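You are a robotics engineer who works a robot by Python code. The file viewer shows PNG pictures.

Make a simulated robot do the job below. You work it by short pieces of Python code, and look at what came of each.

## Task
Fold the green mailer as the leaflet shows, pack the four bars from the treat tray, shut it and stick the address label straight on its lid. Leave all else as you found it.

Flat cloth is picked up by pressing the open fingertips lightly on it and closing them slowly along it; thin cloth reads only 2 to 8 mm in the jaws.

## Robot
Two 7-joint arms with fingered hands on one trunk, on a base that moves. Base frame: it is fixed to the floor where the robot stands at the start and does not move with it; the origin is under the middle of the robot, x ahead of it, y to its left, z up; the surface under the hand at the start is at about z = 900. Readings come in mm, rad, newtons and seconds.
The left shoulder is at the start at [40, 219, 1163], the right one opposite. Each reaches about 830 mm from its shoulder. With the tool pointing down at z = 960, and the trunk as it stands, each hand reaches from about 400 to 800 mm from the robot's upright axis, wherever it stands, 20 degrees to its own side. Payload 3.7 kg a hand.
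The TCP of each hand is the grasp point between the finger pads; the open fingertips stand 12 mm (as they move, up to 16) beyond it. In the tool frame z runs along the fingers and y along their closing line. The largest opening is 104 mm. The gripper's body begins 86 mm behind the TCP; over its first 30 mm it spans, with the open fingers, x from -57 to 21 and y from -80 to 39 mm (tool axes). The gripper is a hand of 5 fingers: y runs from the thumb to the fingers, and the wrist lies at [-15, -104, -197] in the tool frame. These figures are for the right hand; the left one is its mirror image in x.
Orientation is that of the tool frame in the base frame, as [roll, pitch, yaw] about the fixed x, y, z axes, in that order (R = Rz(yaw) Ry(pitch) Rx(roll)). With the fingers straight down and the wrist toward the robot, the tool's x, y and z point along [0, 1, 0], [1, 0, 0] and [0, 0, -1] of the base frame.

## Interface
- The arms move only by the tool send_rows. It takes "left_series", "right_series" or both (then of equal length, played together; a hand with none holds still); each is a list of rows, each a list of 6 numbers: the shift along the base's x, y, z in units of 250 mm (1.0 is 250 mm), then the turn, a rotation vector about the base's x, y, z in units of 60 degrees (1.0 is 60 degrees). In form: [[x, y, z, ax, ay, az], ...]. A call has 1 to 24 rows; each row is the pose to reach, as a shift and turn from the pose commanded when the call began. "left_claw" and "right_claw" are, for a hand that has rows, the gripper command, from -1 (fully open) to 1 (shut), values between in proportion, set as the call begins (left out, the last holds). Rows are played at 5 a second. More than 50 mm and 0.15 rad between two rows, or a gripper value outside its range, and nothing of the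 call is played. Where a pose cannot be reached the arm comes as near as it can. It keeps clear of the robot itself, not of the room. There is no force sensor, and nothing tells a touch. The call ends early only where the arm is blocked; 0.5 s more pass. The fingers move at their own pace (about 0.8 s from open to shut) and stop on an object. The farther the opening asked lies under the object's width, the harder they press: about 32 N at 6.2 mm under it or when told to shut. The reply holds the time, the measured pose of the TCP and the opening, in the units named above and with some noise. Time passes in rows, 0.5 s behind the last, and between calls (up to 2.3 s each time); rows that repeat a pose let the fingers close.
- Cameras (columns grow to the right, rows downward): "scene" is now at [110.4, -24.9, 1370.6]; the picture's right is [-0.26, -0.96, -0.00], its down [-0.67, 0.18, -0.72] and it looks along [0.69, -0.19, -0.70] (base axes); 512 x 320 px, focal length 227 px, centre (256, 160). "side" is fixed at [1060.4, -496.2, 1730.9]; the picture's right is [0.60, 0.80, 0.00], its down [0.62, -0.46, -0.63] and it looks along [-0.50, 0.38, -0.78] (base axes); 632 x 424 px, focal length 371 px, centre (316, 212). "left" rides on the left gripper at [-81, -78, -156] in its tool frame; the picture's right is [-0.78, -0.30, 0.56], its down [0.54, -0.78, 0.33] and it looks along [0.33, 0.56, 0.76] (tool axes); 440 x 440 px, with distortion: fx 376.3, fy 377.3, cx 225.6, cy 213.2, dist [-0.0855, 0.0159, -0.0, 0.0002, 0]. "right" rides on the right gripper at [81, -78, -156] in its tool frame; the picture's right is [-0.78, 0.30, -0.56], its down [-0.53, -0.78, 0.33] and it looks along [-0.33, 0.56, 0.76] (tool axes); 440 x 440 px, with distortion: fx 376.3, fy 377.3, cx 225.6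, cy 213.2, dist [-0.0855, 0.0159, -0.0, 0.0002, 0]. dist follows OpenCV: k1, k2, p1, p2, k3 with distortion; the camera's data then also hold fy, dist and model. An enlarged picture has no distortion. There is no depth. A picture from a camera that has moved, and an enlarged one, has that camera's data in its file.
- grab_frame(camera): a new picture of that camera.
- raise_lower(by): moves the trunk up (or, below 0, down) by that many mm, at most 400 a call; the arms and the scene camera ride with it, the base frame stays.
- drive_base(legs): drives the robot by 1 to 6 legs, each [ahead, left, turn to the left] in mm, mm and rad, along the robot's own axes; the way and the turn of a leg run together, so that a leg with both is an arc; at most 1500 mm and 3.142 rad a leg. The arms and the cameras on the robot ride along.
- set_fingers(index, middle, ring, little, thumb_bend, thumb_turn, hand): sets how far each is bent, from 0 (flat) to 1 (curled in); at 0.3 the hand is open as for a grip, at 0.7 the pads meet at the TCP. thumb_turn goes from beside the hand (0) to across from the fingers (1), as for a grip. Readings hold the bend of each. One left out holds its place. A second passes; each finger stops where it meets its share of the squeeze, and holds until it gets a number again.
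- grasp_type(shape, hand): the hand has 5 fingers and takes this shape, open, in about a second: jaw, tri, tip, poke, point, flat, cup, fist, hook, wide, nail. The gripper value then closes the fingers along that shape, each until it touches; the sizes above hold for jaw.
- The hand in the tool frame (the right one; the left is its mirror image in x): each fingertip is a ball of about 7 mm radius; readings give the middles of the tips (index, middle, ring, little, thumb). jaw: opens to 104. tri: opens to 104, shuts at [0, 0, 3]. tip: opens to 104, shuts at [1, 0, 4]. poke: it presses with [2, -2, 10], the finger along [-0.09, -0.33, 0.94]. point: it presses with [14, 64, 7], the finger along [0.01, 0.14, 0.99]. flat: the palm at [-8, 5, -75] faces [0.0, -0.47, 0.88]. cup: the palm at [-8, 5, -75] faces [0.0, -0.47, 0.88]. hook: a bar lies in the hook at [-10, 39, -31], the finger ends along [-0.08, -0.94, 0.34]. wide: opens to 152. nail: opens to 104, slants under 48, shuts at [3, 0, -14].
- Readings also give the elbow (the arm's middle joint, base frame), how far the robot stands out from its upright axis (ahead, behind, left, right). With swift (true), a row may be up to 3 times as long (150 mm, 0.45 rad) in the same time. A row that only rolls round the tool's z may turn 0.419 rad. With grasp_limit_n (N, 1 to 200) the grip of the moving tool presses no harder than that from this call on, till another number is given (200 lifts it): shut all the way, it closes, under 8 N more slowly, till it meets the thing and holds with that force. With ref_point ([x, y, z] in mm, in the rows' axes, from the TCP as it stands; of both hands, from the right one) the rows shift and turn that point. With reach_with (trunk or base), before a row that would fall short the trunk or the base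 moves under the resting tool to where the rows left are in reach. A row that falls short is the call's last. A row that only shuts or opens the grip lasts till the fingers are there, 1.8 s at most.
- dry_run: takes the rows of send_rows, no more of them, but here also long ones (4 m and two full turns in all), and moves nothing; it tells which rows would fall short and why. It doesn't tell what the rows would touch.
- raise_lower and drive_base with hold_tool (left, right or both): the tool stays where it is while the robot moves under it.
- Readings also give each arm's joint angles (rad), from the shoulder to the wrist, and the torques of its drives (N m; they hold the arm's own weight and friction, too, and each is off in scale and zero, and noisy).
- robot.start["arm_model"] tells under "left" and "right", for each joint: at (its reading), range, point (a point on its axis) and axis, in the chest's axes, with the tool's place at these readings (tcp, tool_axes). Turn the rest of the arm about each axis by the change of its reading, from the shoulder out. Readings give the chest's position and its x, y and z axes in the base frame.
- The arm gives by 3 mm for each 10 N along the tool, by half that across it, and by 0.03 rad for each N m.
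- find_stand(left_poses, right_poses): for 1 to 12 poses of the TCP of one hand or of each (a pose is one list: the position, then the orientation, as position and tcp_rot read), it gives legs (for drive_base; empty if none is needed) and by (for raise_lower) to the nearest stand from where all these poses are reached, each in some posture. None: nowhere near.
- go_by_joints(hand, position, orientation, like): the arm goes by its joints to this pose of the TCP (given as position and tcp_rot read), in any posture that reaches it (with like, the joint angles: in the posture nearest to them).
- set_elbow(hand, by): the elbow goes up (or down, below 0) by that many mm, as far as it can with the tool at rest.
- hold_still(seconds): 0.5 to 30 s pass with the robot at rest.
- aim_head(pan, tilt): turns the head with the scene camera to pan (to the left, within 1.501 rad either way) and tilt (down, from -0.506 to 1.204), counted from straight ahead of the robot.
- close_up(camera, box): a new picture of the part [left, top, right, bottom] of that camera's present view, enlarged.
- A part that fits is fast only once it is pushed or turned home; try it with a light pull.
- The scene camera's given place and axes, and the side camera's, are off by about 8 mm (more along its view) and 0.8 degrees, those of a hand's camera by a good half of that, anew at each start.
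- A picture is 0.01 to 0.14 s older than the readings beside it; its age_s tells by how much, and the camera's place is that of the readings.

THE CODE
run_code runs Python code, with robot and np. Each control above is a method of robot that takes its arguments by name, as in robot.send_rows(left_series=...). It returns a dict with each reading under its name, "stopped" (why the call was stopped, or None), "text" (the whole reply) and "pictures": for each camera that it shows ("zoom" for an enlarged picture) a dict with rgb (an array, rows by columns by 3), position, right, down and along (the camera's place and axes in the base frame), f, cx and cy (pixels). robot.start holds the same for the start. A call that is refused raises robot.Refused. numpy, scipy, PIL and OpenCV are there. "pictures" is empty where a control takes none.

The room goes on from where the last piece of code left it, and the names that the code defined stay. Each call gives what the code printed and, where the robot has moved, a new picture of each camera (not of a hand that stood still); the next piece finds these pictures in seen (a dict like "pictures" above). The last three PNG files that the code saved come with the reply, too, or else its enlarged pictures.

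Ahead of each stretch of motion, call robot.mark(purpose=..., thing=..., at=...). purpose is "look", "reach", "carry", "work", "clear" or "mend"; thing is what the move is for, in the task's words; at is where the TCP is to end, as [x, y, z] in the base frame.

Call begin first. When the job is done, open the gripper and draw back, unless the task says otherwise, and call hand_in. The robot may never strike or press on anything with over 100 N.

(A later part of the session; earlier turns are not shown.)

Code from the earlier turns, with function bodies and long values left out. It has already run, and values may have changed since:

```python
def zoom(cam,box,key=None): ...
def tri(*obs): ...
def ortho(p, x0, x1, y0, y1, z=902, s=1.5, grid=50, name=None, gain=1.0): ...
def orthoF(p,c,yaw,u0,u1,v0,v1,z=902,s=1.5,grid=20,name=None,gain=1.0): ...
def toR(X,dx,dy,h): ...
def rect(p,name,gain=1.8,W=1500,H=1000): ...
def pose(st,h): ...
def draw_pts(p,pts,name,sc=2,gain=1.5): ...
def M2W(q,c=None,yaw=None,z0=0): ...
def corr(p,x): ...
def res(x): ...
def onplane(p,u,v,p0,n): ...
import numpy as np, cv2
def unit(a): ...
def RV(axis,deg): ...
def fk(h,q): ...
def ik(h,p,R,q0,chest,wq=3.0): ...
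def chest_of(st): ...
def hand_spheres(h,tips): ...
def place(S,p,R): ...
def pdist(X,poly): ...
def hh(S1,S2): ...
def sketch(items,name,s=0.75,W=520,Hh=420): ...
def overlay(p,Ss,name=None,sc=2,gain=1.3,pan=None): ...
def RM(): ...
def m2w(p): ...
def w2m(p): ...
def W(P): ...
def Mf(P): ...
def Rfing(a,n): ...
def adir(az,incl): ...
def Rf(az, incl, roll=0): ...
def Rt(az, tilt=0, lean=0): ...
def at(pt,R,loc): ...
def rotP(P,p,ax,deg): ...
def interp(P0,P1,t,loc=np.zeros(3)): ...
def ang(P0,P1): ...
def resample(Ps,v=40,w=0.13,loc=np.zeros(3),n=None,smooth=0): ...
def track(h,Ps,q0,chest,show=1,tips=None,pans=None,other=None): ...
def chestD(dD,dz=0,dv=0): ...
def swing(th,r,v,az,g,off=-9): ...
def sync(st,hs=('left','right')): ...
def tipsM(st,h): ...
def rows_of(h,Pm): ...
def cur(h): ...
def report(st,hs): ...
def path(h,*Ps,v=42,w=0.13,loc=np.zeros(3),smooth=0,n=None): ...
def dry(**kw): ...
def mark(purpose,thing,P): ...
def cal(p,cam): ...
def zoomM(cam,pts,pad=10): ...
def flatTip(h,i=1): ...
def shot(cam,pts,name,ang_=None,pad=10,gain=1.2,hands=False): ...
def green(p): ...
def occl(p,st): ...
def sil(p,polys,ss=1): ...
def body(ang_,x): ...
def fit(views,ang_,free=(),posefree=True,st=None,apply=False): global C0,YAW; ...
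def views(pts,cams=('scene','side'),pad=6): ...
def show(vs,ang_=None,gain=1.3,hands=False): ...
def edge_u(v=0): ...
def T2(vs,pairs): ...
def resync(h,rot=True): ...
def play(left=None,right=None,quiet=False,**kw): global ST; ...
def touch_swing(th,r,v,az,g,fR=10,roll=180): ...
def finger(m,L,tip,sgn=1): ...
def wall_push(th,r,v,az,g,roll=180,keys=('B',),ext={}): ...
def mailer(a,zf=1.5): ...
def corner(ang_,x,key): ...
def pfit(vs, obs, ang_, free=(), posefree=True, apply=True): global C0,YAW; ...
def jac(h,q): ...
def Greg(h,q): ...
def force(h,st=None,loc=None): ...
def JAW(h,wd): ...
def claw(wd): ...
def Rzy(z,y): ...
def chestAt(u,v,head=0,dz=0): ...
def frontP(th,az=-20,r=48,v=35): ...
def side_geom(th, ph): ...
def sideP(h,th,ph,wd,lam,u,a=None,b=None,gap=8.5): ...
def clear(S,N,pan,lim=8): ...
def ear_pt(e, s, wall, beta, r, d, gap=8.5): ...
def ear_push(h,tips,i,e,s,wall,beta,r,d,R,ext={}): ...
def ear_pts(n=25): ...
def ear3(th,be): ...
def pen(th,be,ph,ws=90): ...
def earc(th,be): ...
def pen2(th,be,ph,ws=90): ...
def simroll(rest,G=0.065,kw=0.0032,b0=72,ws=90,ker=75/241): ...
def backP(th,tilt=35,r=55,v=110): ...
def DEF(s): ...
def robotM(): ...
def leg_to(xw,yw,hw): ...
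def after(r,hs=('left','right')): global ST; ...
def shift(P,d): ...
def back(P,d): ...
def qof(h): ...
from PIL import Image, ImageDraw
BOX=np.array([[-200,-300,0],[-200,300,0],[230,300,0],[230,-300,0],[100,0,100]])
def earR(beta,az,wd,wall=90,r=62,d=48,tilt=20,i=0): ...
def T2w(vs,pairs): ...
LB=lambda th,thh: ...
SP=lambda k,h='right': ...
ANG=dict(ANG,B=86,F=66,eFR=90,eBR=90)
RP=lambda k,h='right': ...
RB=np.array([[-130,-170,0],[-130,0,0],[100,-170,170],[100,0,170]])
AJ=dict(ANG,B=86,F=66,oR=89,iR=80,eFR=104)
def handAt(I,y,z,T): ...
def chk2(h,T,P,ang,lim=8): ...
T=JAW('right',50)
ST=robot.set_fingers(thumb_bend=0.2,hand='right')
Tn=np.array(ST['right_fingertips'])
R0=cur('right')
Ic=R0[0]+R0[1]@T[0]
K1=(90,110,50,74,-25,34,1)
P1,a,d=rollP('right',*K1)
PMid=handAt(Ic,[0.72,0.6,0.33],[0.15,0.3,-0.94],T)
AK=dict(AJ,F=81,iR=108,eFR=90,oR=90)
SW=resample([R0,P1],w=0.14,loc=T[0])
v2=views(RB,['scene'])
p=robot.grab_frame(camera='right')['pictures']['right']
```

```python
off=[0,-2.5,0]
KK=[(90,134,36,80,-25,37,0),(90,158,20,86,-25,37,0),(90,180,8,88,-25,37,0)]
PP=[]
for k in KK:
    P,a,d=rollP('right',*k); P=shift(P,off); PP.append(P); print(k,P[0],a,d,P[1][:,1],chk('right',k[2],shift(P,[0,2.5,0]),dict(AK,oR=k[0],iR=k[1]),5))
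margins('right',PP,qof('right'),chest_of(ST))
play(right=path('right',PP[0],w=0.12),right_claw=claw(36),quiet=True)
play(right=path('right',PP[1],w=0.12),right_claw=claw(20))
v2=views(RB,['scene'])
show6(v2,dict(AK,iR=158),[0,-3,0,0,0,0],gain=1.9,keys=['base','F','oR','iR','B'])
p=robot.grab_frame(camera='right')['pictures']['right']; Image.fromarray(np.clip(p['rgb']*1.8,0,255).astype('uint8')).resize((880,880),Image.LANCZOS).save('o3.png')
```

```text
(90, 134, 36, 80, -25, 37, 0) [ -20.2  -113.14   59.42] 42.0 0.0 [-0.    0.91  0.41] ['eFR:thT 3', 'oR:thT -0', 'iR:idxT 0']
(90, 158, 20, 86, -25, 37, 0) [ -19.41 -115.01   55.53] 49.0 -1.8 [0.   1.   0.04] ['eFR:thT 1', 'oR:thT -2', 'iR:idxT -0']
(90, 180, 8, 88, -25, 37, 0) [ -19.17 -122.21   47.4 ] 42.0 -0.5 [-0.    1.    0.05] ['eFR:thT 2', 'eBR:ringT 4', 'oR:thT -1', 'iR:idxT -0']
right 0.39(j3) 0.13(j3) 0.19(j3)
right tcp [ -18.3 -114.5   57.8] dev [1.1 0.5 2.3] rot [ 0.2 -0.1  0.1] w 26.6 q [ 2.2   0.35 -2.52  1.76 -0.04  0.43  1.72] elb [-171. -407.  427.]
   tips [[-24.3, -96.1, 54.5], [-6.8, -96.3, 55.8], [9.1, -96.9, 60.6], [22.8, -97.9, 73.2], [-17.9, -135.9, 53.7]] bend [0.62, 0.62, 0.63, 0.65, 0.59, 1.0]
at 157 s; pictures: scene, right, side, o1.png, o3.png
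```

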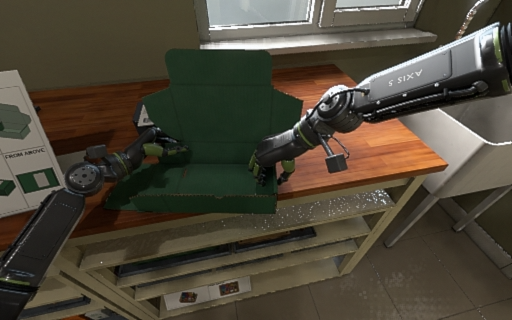

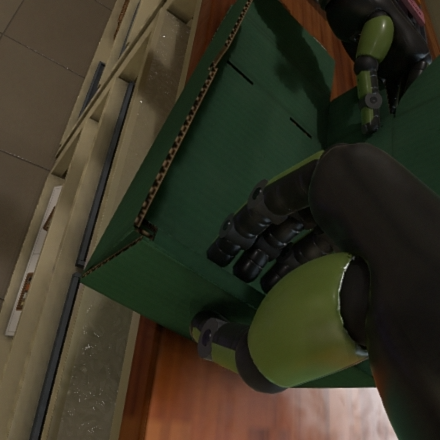

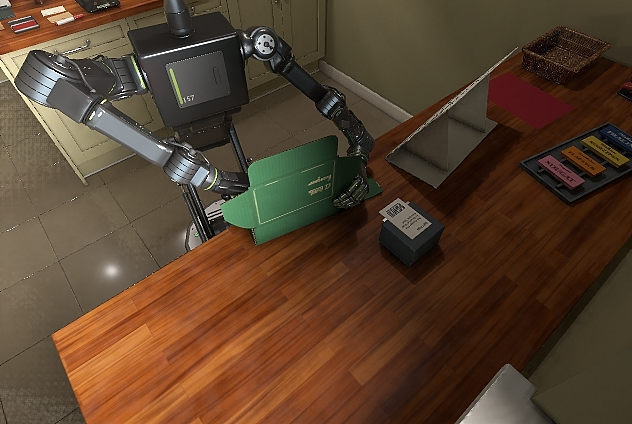

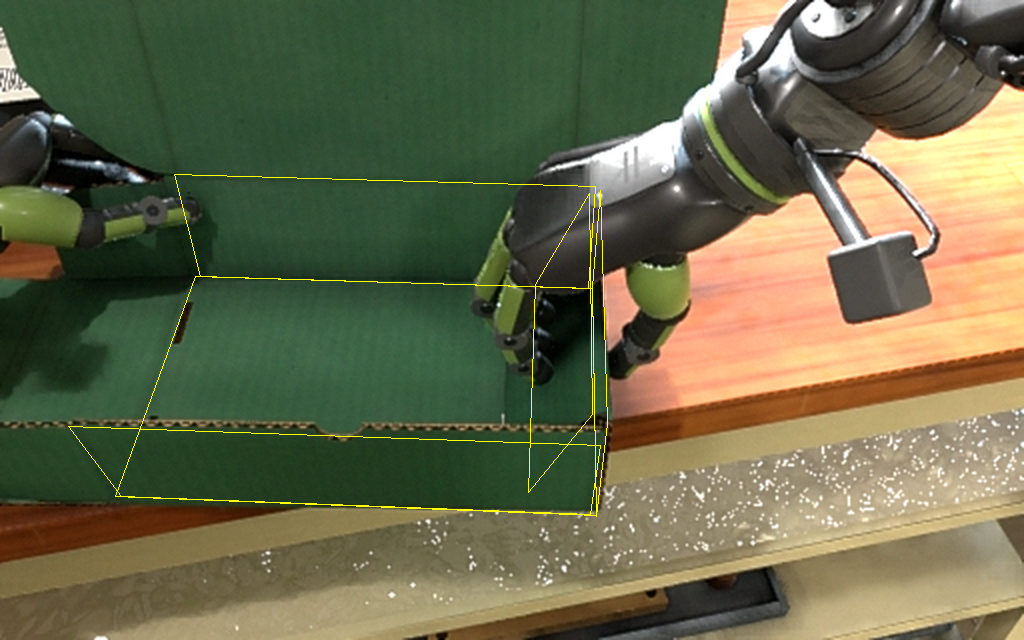

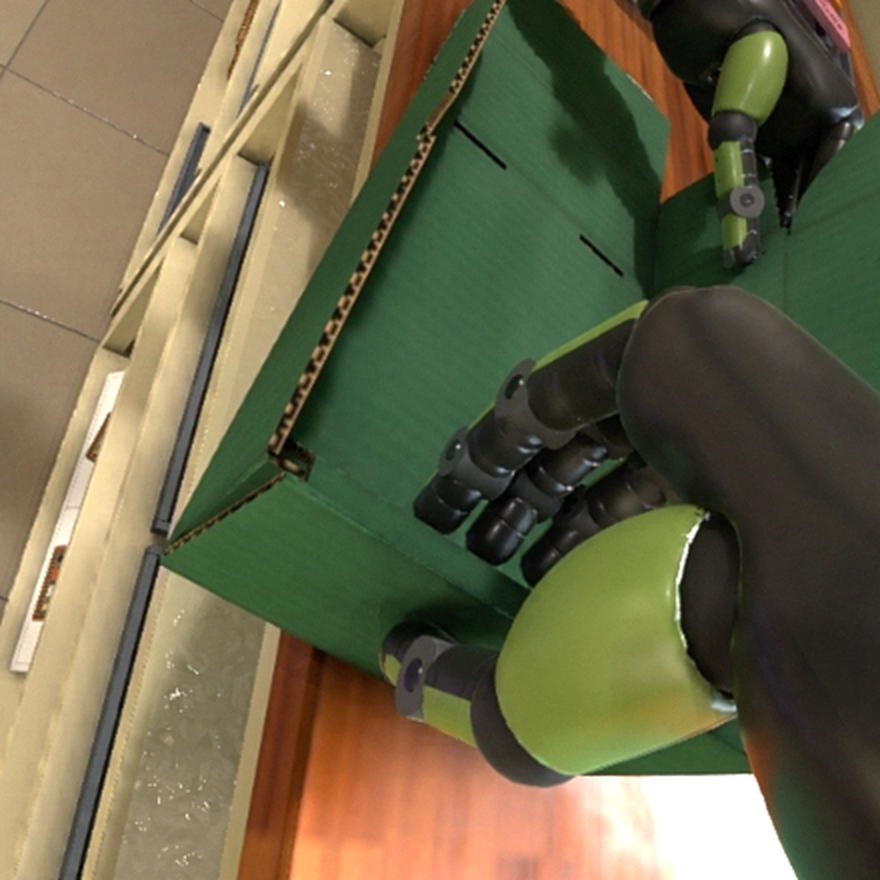

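```python
P3=shift(PP[2],[0,-1.5,-2])
play(right=path('right',P3,n=3)+[P3,P3],right_claw=claw(6))
force('right')
v2=views(RB,['scene'])
show6(v2,dict(AK,iR=180),[0,-5,0,0,0,0],gain=1.9,keys=['base','F','oR','iR','B'])
p=robot.grab_frame(camera='right')['pictures']['right']; Image.fromarray(np.clip(p['rgb']*1.8,0,255).astype('uint8')).resize((880,880),Image.LANCZOS).save('o3.png')
```

```text
right tcp [ -19.1 -120.9   52.2] dev [0.1 2.8 6.8] rot [ 0.3 -0.4  0.3] w 16.7 q [ 2.15  0.4  -2.47  1.73 -0.13  0.48  1.77] elb [-171. -424.  415.]
   tips [[-24.5, -106.6, 48.5], [-7.9, -106.0, 50.4], [7.1, -105.8, 54.3], [23.8, -111.0, 66.5], [-18.9, -134.6, 49.2]] bend [0.65, 0.64, 0.65, 0.68, 0.63, 1.0]
right pushes with [ 0.1 -7.5 -9.1] dtau [-5.25  1.66 -4.66  0.2  -1.22  0.81  0.04]
at 159 s; pictures: scene, right, side, o1.png, o3.png
```

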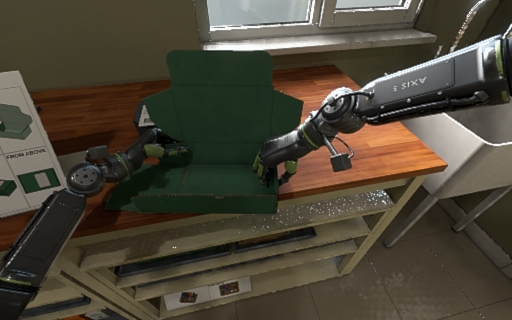

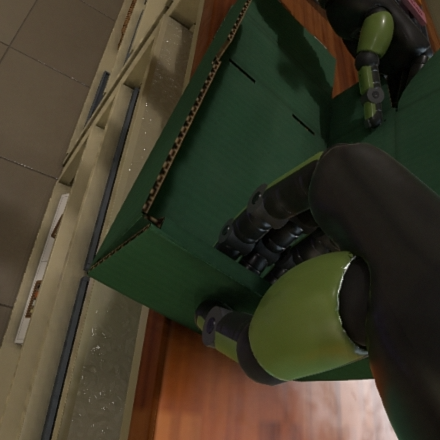

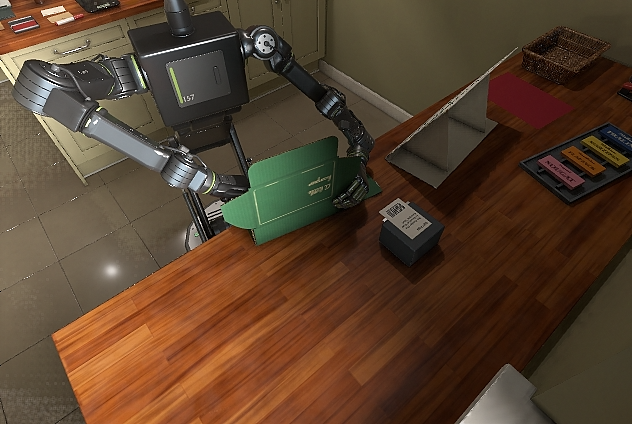

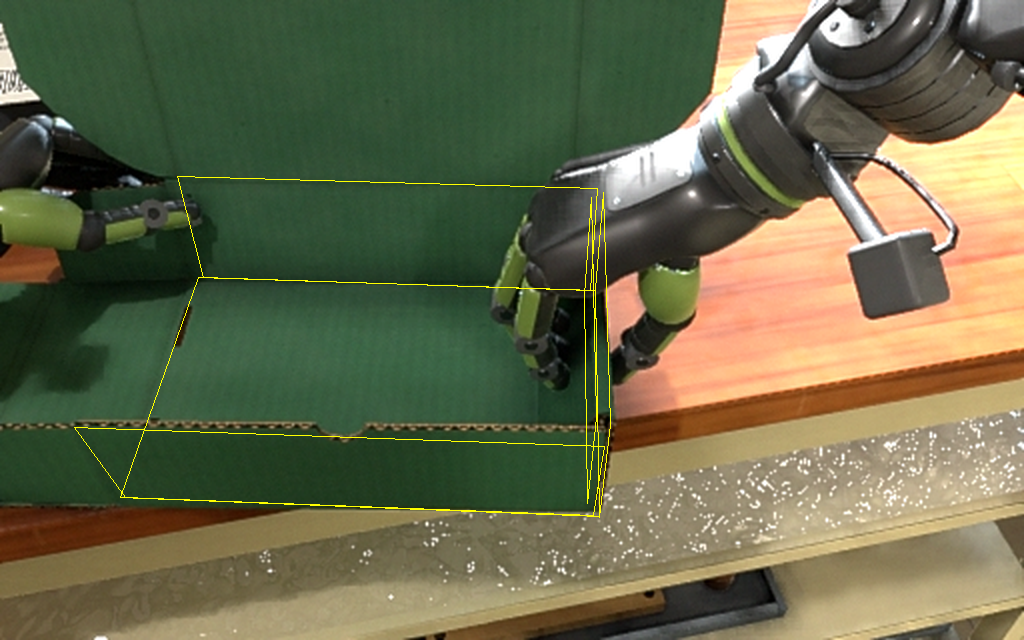

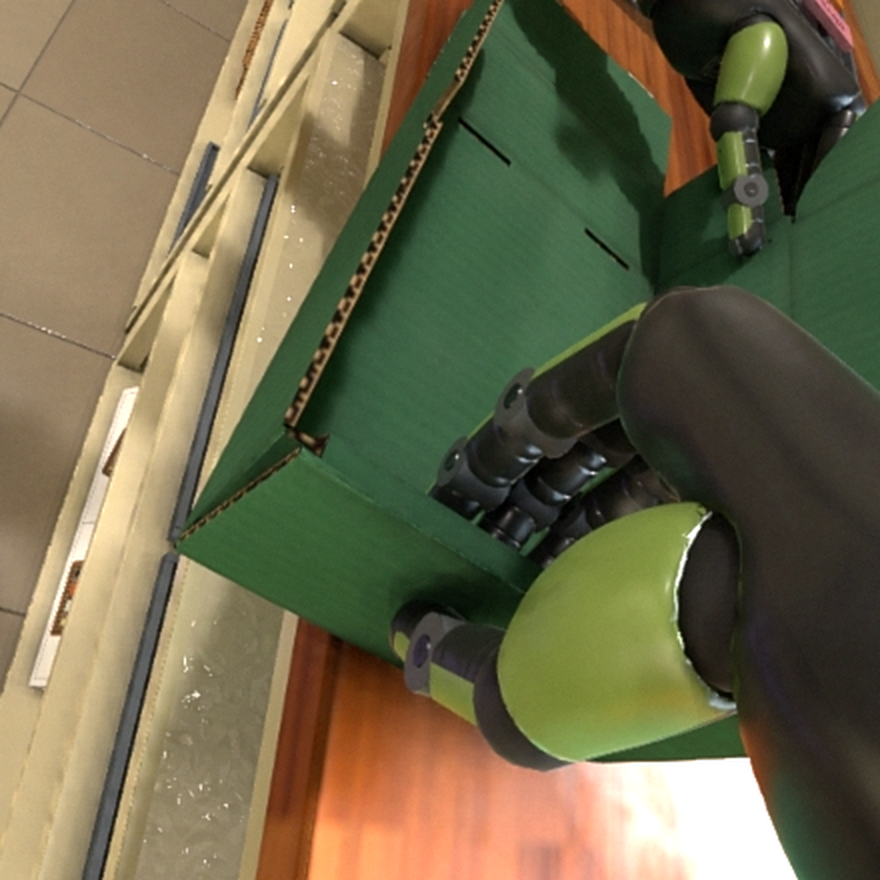

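```python
R0=cur('right'); R1=shift(rotP(R0,R0[0],[1,0,0],7),[0,0,7.5])
play(right=[R1],quiet=True)
play(right=[R1],right_claw=1,grasp_limit_n=200)
force('right')
v2=views(RB,['scene'])
show6(v2,dict(AK,iR=180),[0,-5,0,0,0,0],gain=1.9,keys=['base','F','oR','iR','B'])
p=robot.grab_frame(camera='right')['pictures']['right']; Image.fromarray(np.clip(p['rgb']*1.8,0,255).astype('uint8')).resize((880,880),Image.LANCZOS).save('o3.png')
```

```text
right tcp [ -19.1 -122.4   54.3] dev [0.1 1.3 1.4] rot [-0.2  0.1  0.4] w 14.3 q [ 2.08  0.51 -2.4   1.74 -0.12  0.48  1.69] elb [-170. -455.  386.]
   tips [[-22.8, -108.9, 52.0], [-6.6, -108.2, 54.0], [8.6, -108.4, 57.0], [23.9, -112.5, 69.3], [-18.1, -135.0, 50.9]] bend [0.65, 0.65, 0.65, 0.68, 0.63, 1.0]
right pushes with [-0.3 -5.   0.6] dtau [-1.49  2.62 -0.39 -0.91 -0.21  0.3   0.2 ]
at 160 s; pictures: scene, right, side, o1.png, o3.png
```

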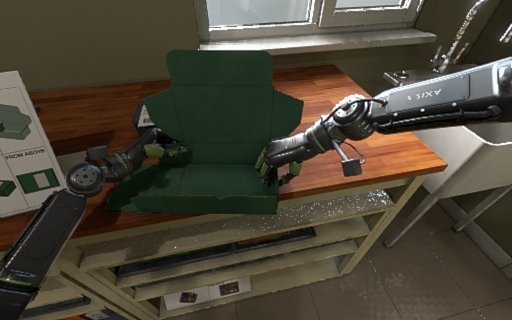

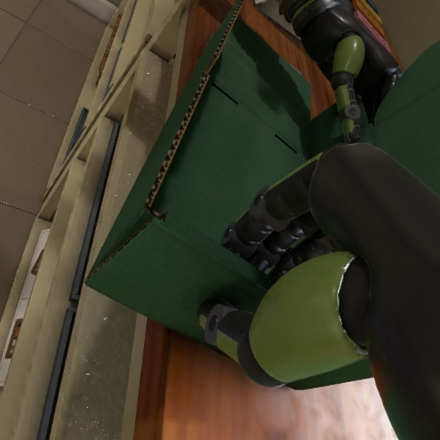

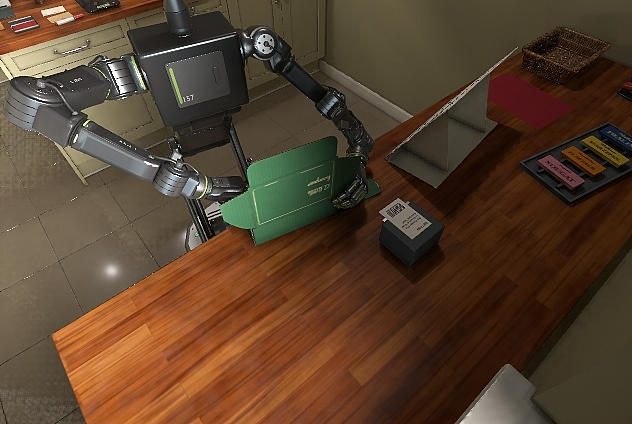

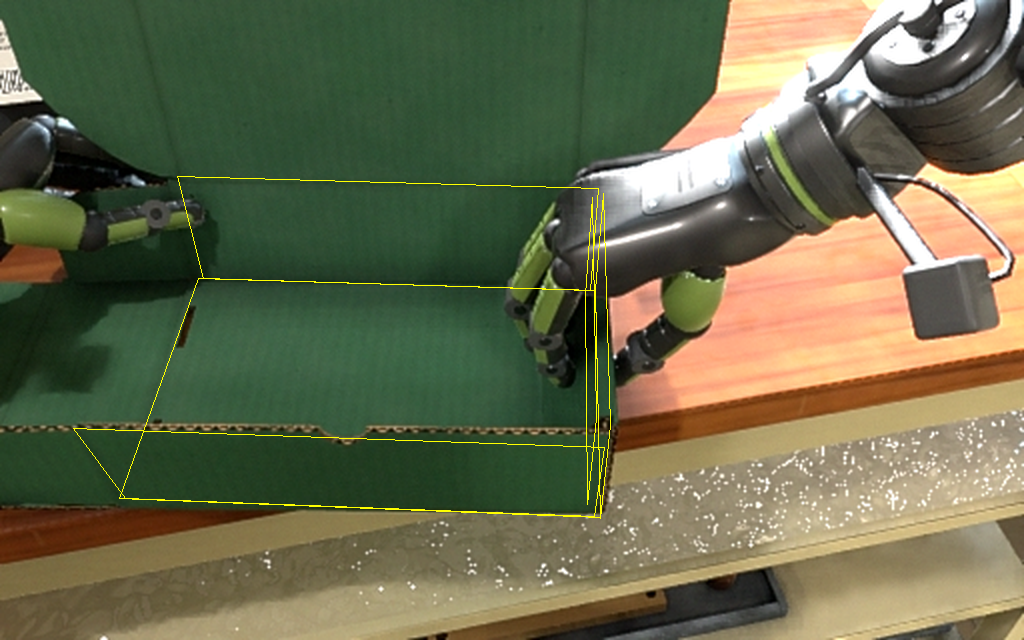

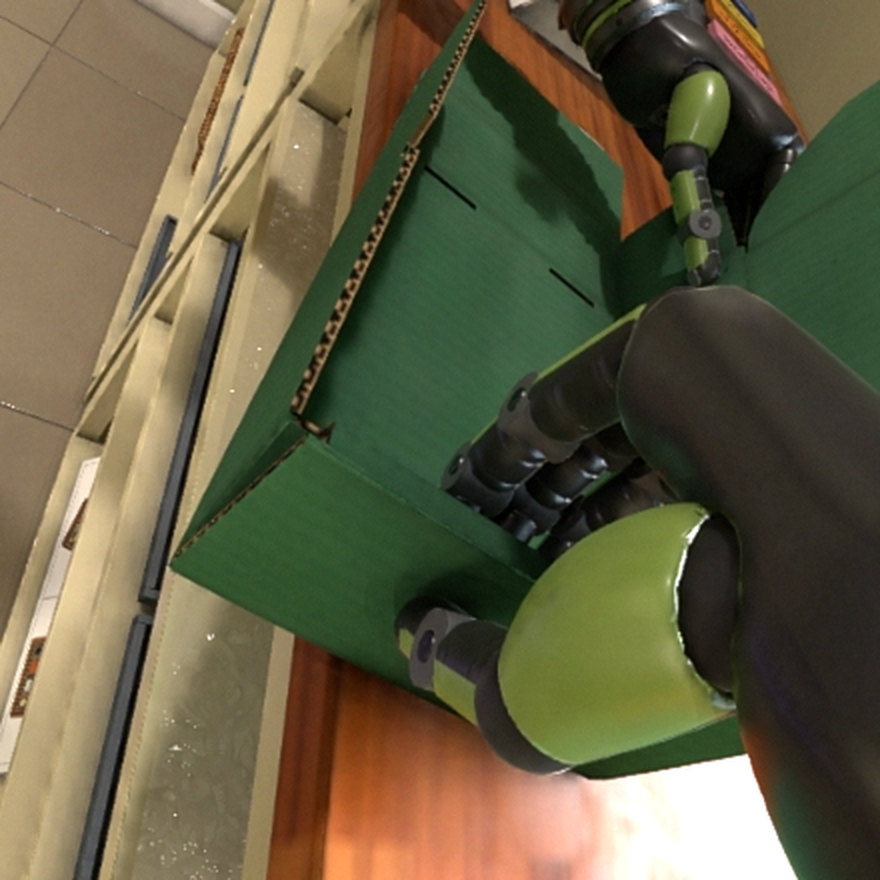

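```python
R0=cur('right'); Ra=shift(R0,[0,7,-3]); Rb=(np.array([-19,-113.5,23.]),RV([1,0,0],1)@R0[1]); Rc=(np.array([-19,-124,23.]),RV([1,0,0],-4)@R0[1])
print(chk('right',30,shift(Rb,[0,4,0]),dict(AK,iR=158),5), chk('right',6,shift(Rc,[0,4,0]),dict(AK,iR=180),5))
margins('right',[Ra,Rb,Rc],qof('right'),chest_of(ST))
play(right=[R0,Ra,Ra]+resample([Ra,Rb],n=3),right_claw=claw(30))
play(right=[Rb,interp(Rb,Rc,0.5),Rc,Rc,Rc,Rc],right_claw=1)
force('right')
v2=views(RB,['scene'])
show6(v2,dict(AK,iR=180),[0,-5,0,0,0,0],gain=1.9,keys=['base','F','oR','iR','B'])
p=robot.grab_frame(camera='right')['pictures']['right']; Image.fromarray(np.clip(p['rgb']*1.8,0,255).astype('uint8')).resize((880,880),Image.LANCZOS).save('o3.png')
```

```text
['eFR:thT 1', 'oR:thT -2', 'iR:idxT -3'] ['eFR:thT 1', 'eBR:ringT 3', 'oR:thT -2', 'sR:lit 5', 'iR:midT -1']
right 0.22(j3) 0.28(j3) 0.25(j3)
right tcp [ -17.5 -113.2   24.6] dev [1.5 0.3 1.6] rot [-0.2  0.1 -0. ] w 28.7 q [ 1.98  0.5  -2.37  1.72 -0.12  0.42  1.65] elb [-155. -452.  360.]
   tips [[-23.0, -92.4, 25.4], [-6.3, -90.9, 25.9], [9.7, -92.5, 28.9], [24.9, -95.2, 41.8], [-17.5, -132.2, 19.8]] bend [0.6, 0.59, 0.6, 0.62, 0.6, 1.0]
right tcp [ -18.8 -123.1   22.7] dev [ 0.2  0.9 -0.3] rot [0.3 0.1 0.4] w 11.6 q [ 2.04  0.45 -2.44  1.73 -0.14  0.44  1.69] elb [-160. -435.  383.]
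   tips [[-22.5, -111.1, 20.7], [-6.5, -109.6, 21.4], [8.0, -109.4, 26.0], [23.9, -110.6, 37.4], [-20.1, -127.5, 22.5]] bend [0.67, 0.67, 0.66, 0.66, 0.67, 1.0]
right pushes with [1.9 0.7 0.9] dtau [-0.78  1.56  1.95 -1.47  0.07 -0.27  0.01]
at 165 s; pictures: scene, right, side, o1.png, o3.png
```

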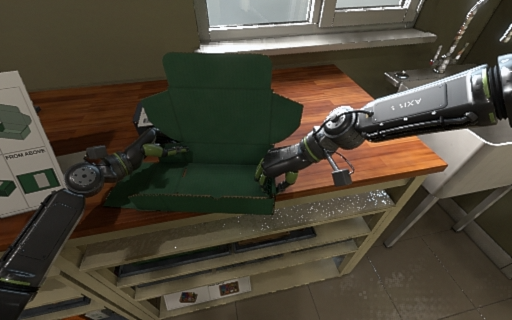

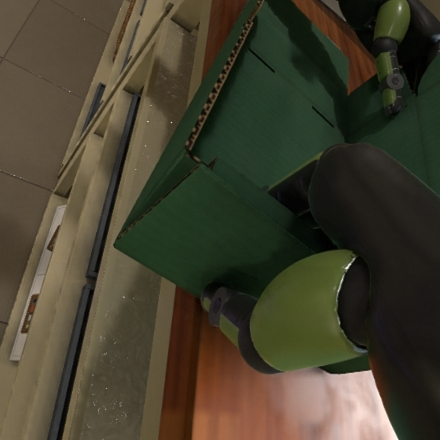

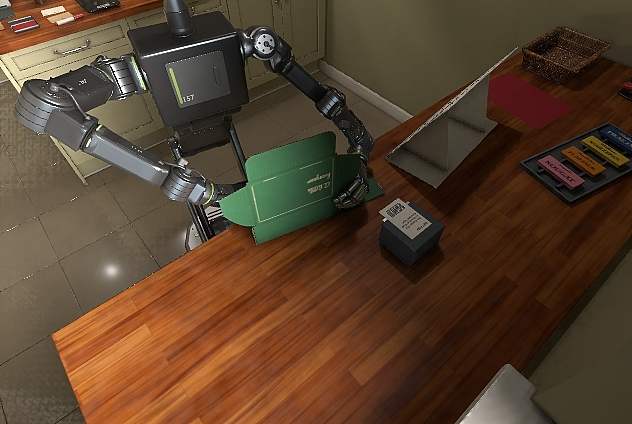

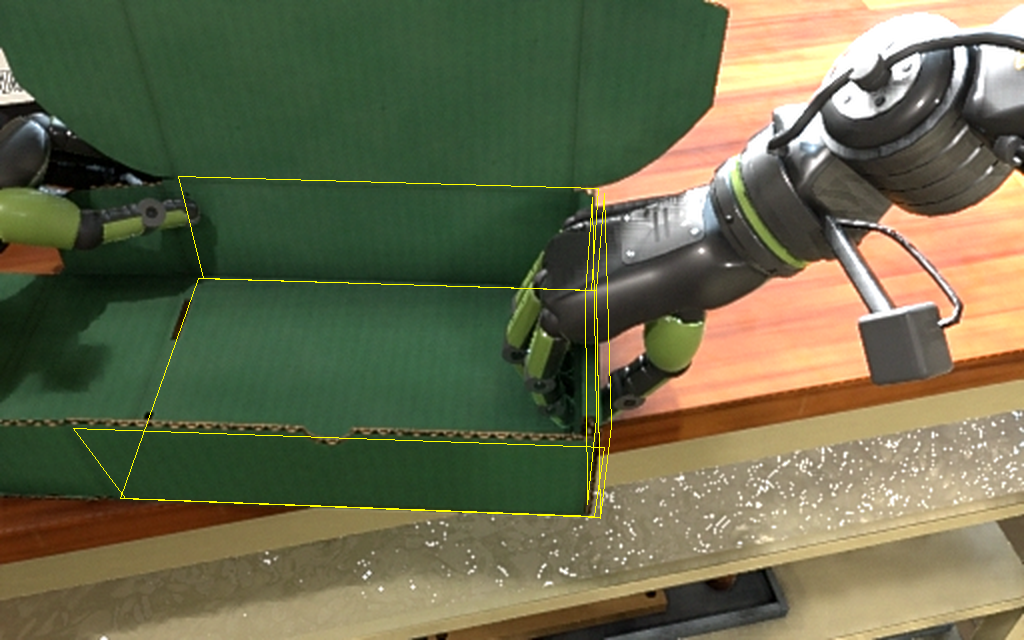

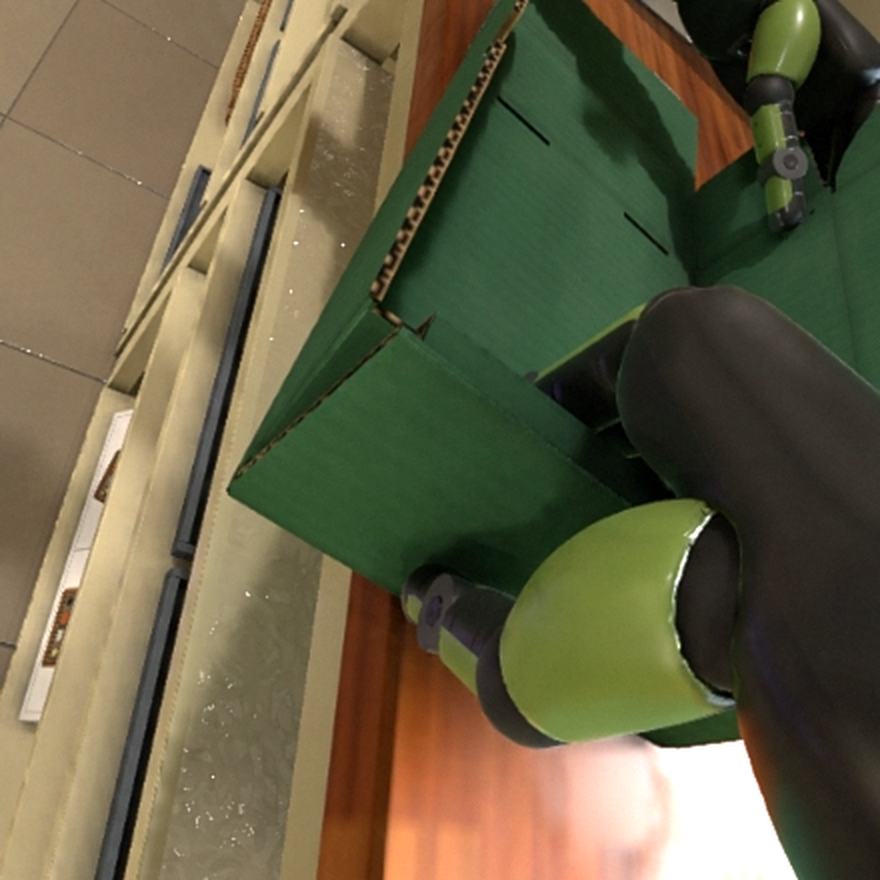

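```python
R0=cur('right'); R1=shift(rotP(R0,R0[0],[1,0,0],-6),[0,2,-4])
play(right=[R1,R1])
R2=shift(R0,[0,3,4])
play(right=[R1,R2,R2,R2],right_claw=claw(40))
v2=views(RB,['scene'])
show6(v2,dict(AK,iR=180),[0,0,0,0,0,0],gain=1.9,keys=['base','F','B'])
p=robot.grab_frame(camera='right')['pictures']['right']; Image.fromarray(np.clip(p['rgb']*1.8,0,255).astype('uint8')).resize((880,880),Image.LANCZOS).save('o3.png')
```

```text
right tcp [ -18.8 -121.5   21.3] dev [0.2 0.5 2.3] rot [0.2 0.1 0.3] w 11.5 q [ 2.1   0.35 -2.49  1.71 -0.19  0.44  1.81] elb [-158. -408.  401.]
   tips [[-23.9, -110.6, 18.8], [-7.6, -109.2, 19.6], [7.8, -108.0, 23.3], [22.8, -107.7, 34.2], [-19.6, -127.3, 20.5]] bend [0.68, 0.68, 0.67, 0.67, 0.67, 1.0]
right tcp [ -19.7 -120.6   27.3] dev [-0.7  0.4  0.3] rot [-0.2  0.3 -0.2] w 39.5 q [ 2.05  0.45 -2.43  1.73 -0.18  0.44  1.75] elb [-159. -435.  383.]
   tips [[-25.1, -93.1, 26.6], [-8.5, -93.5, 26.6], [8.5, -93.7, 31.0], [22.2, -93.3, 42.7], [-19.6, -148.1, 21.7]] bend [0.55, 0.55, 0.55, 0.55, 0.55, 1.0]
at 167 s; pictures: scene, right, side, o1.png, o3.png
```

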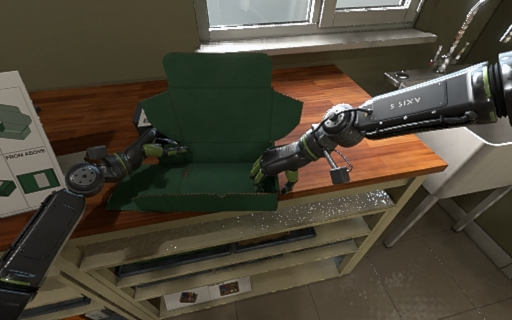

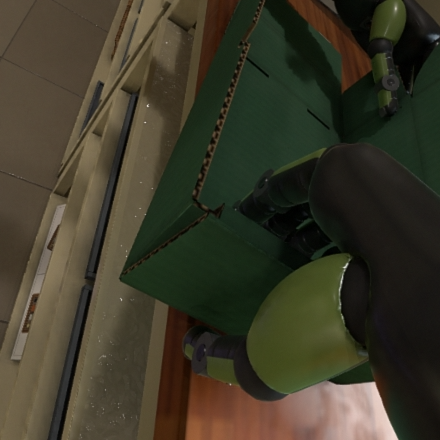

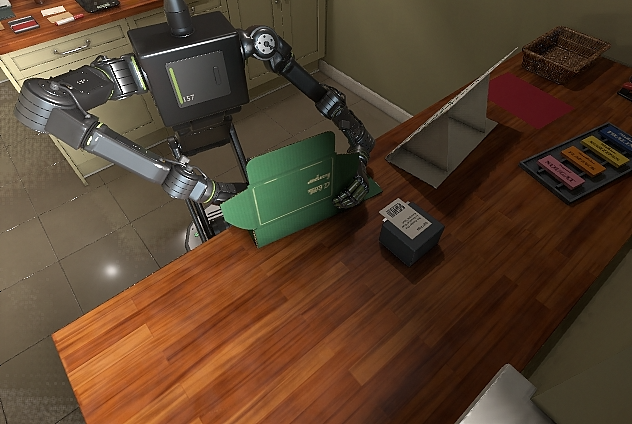

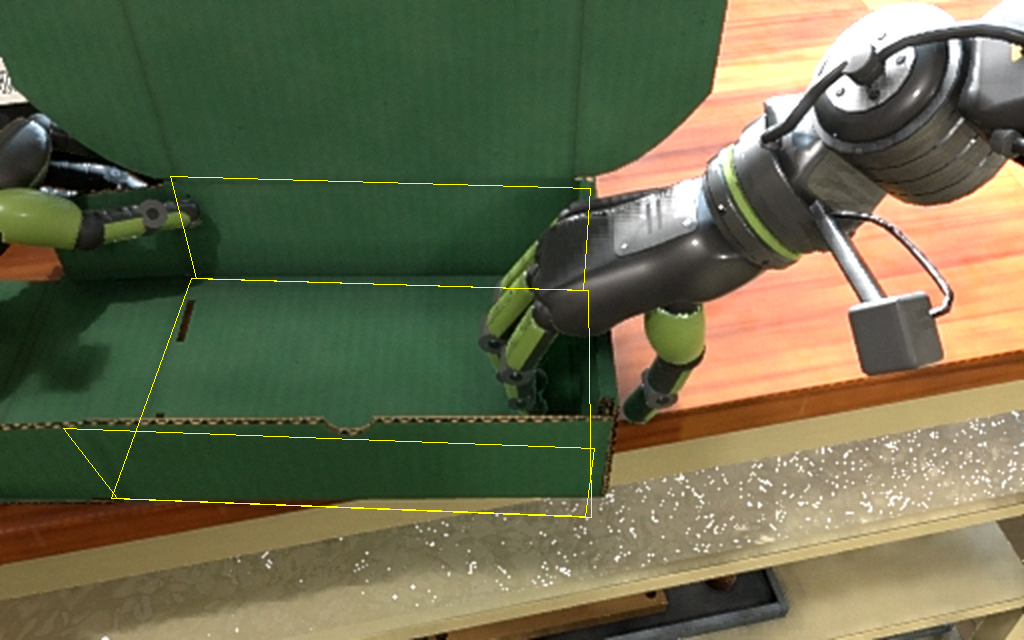

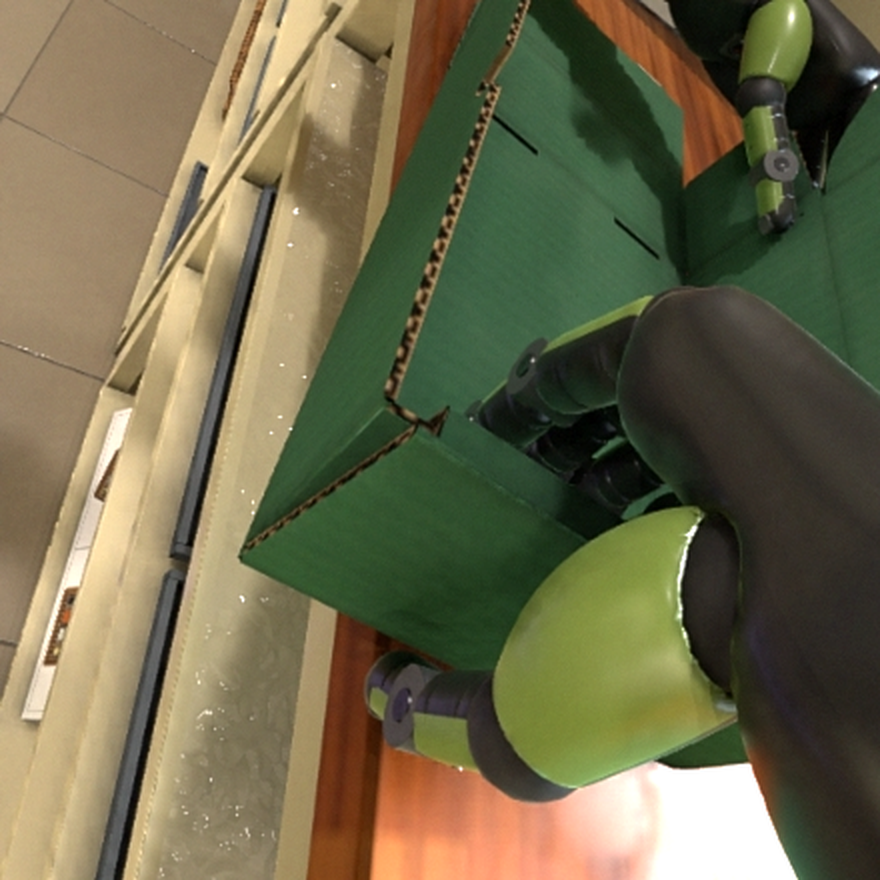

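```python
def big(cam,box,name,gain=2.0):
    p=zoom(cam,box); im=Image.fromarray(np.clip(p['rgb'].astype(float)*gain,0,255).astype('uint8')); im.resize((im.width*2,im.height*2),Image.LANCZOS).save(name); return p
big('scene',[235,160,315,215],'o1.png',2.4); big('right',[170,150,310,290],'o2.png',2.4); big('left',[220,150,440,370],'o3.png',2.0)
```

```text
at 167 s; pictures: o1.png, o2.png, o3.png
```

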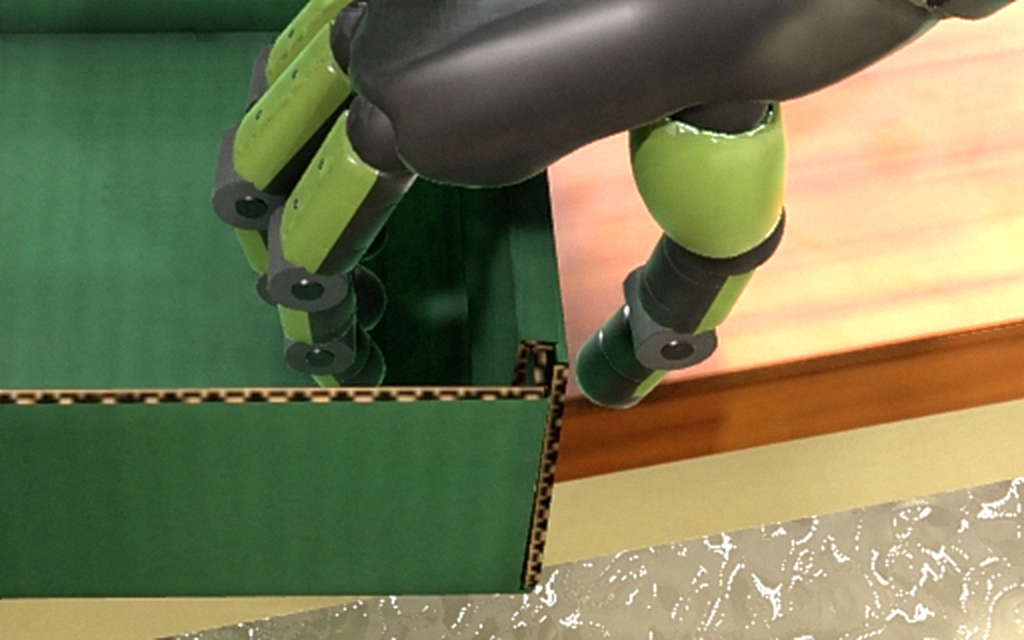

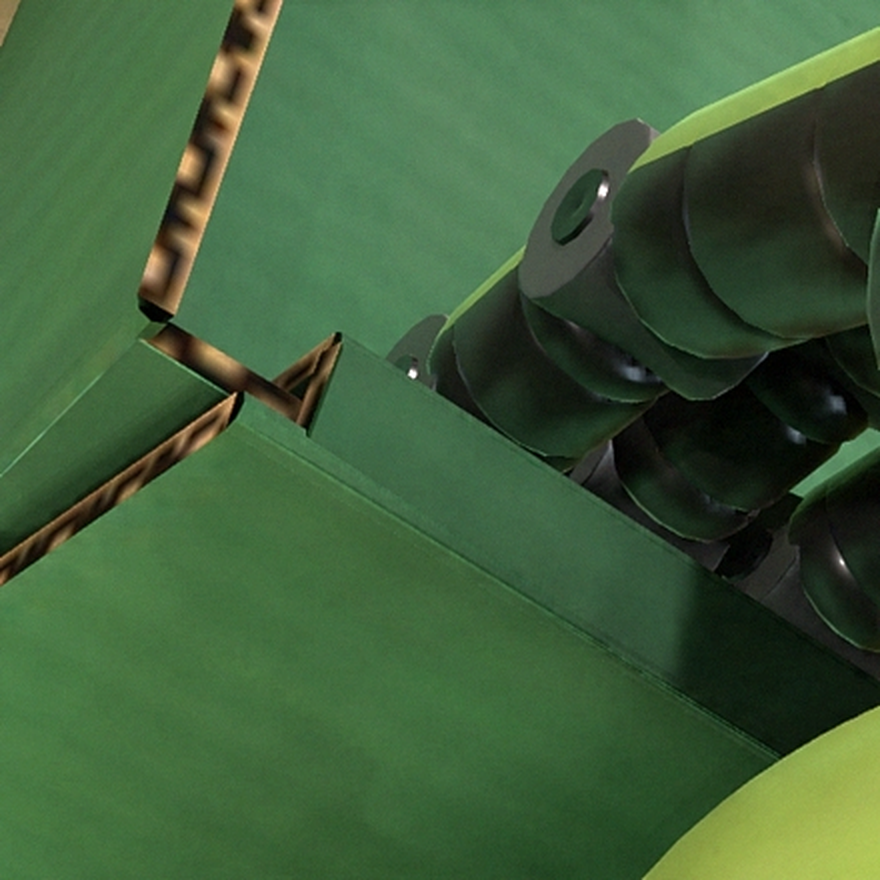

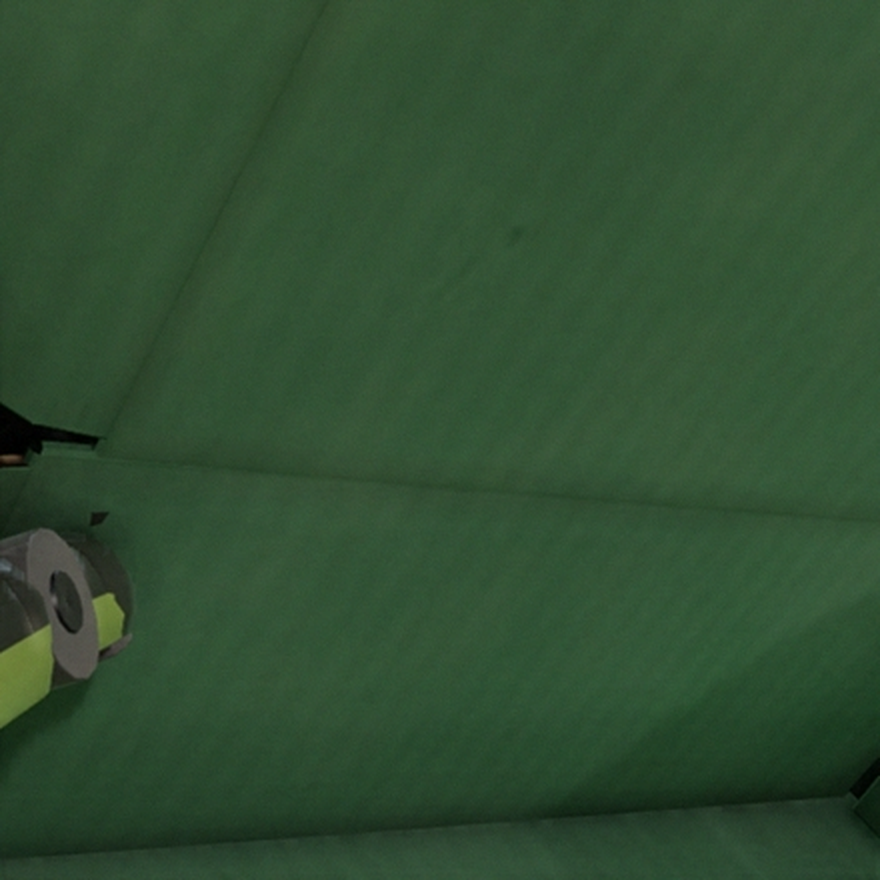

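```python
vs=views(BOX,['scene','side'])
ANG=dict(ANG,B=87,F=85,oR=90,iR=180,eFR=90,eBR=90)
show6(vs,ANG,[3,-5,0,0,0,2.5],gain=1.5)
```

```text
at 167 s; pictures: o1.png, o2.png
```

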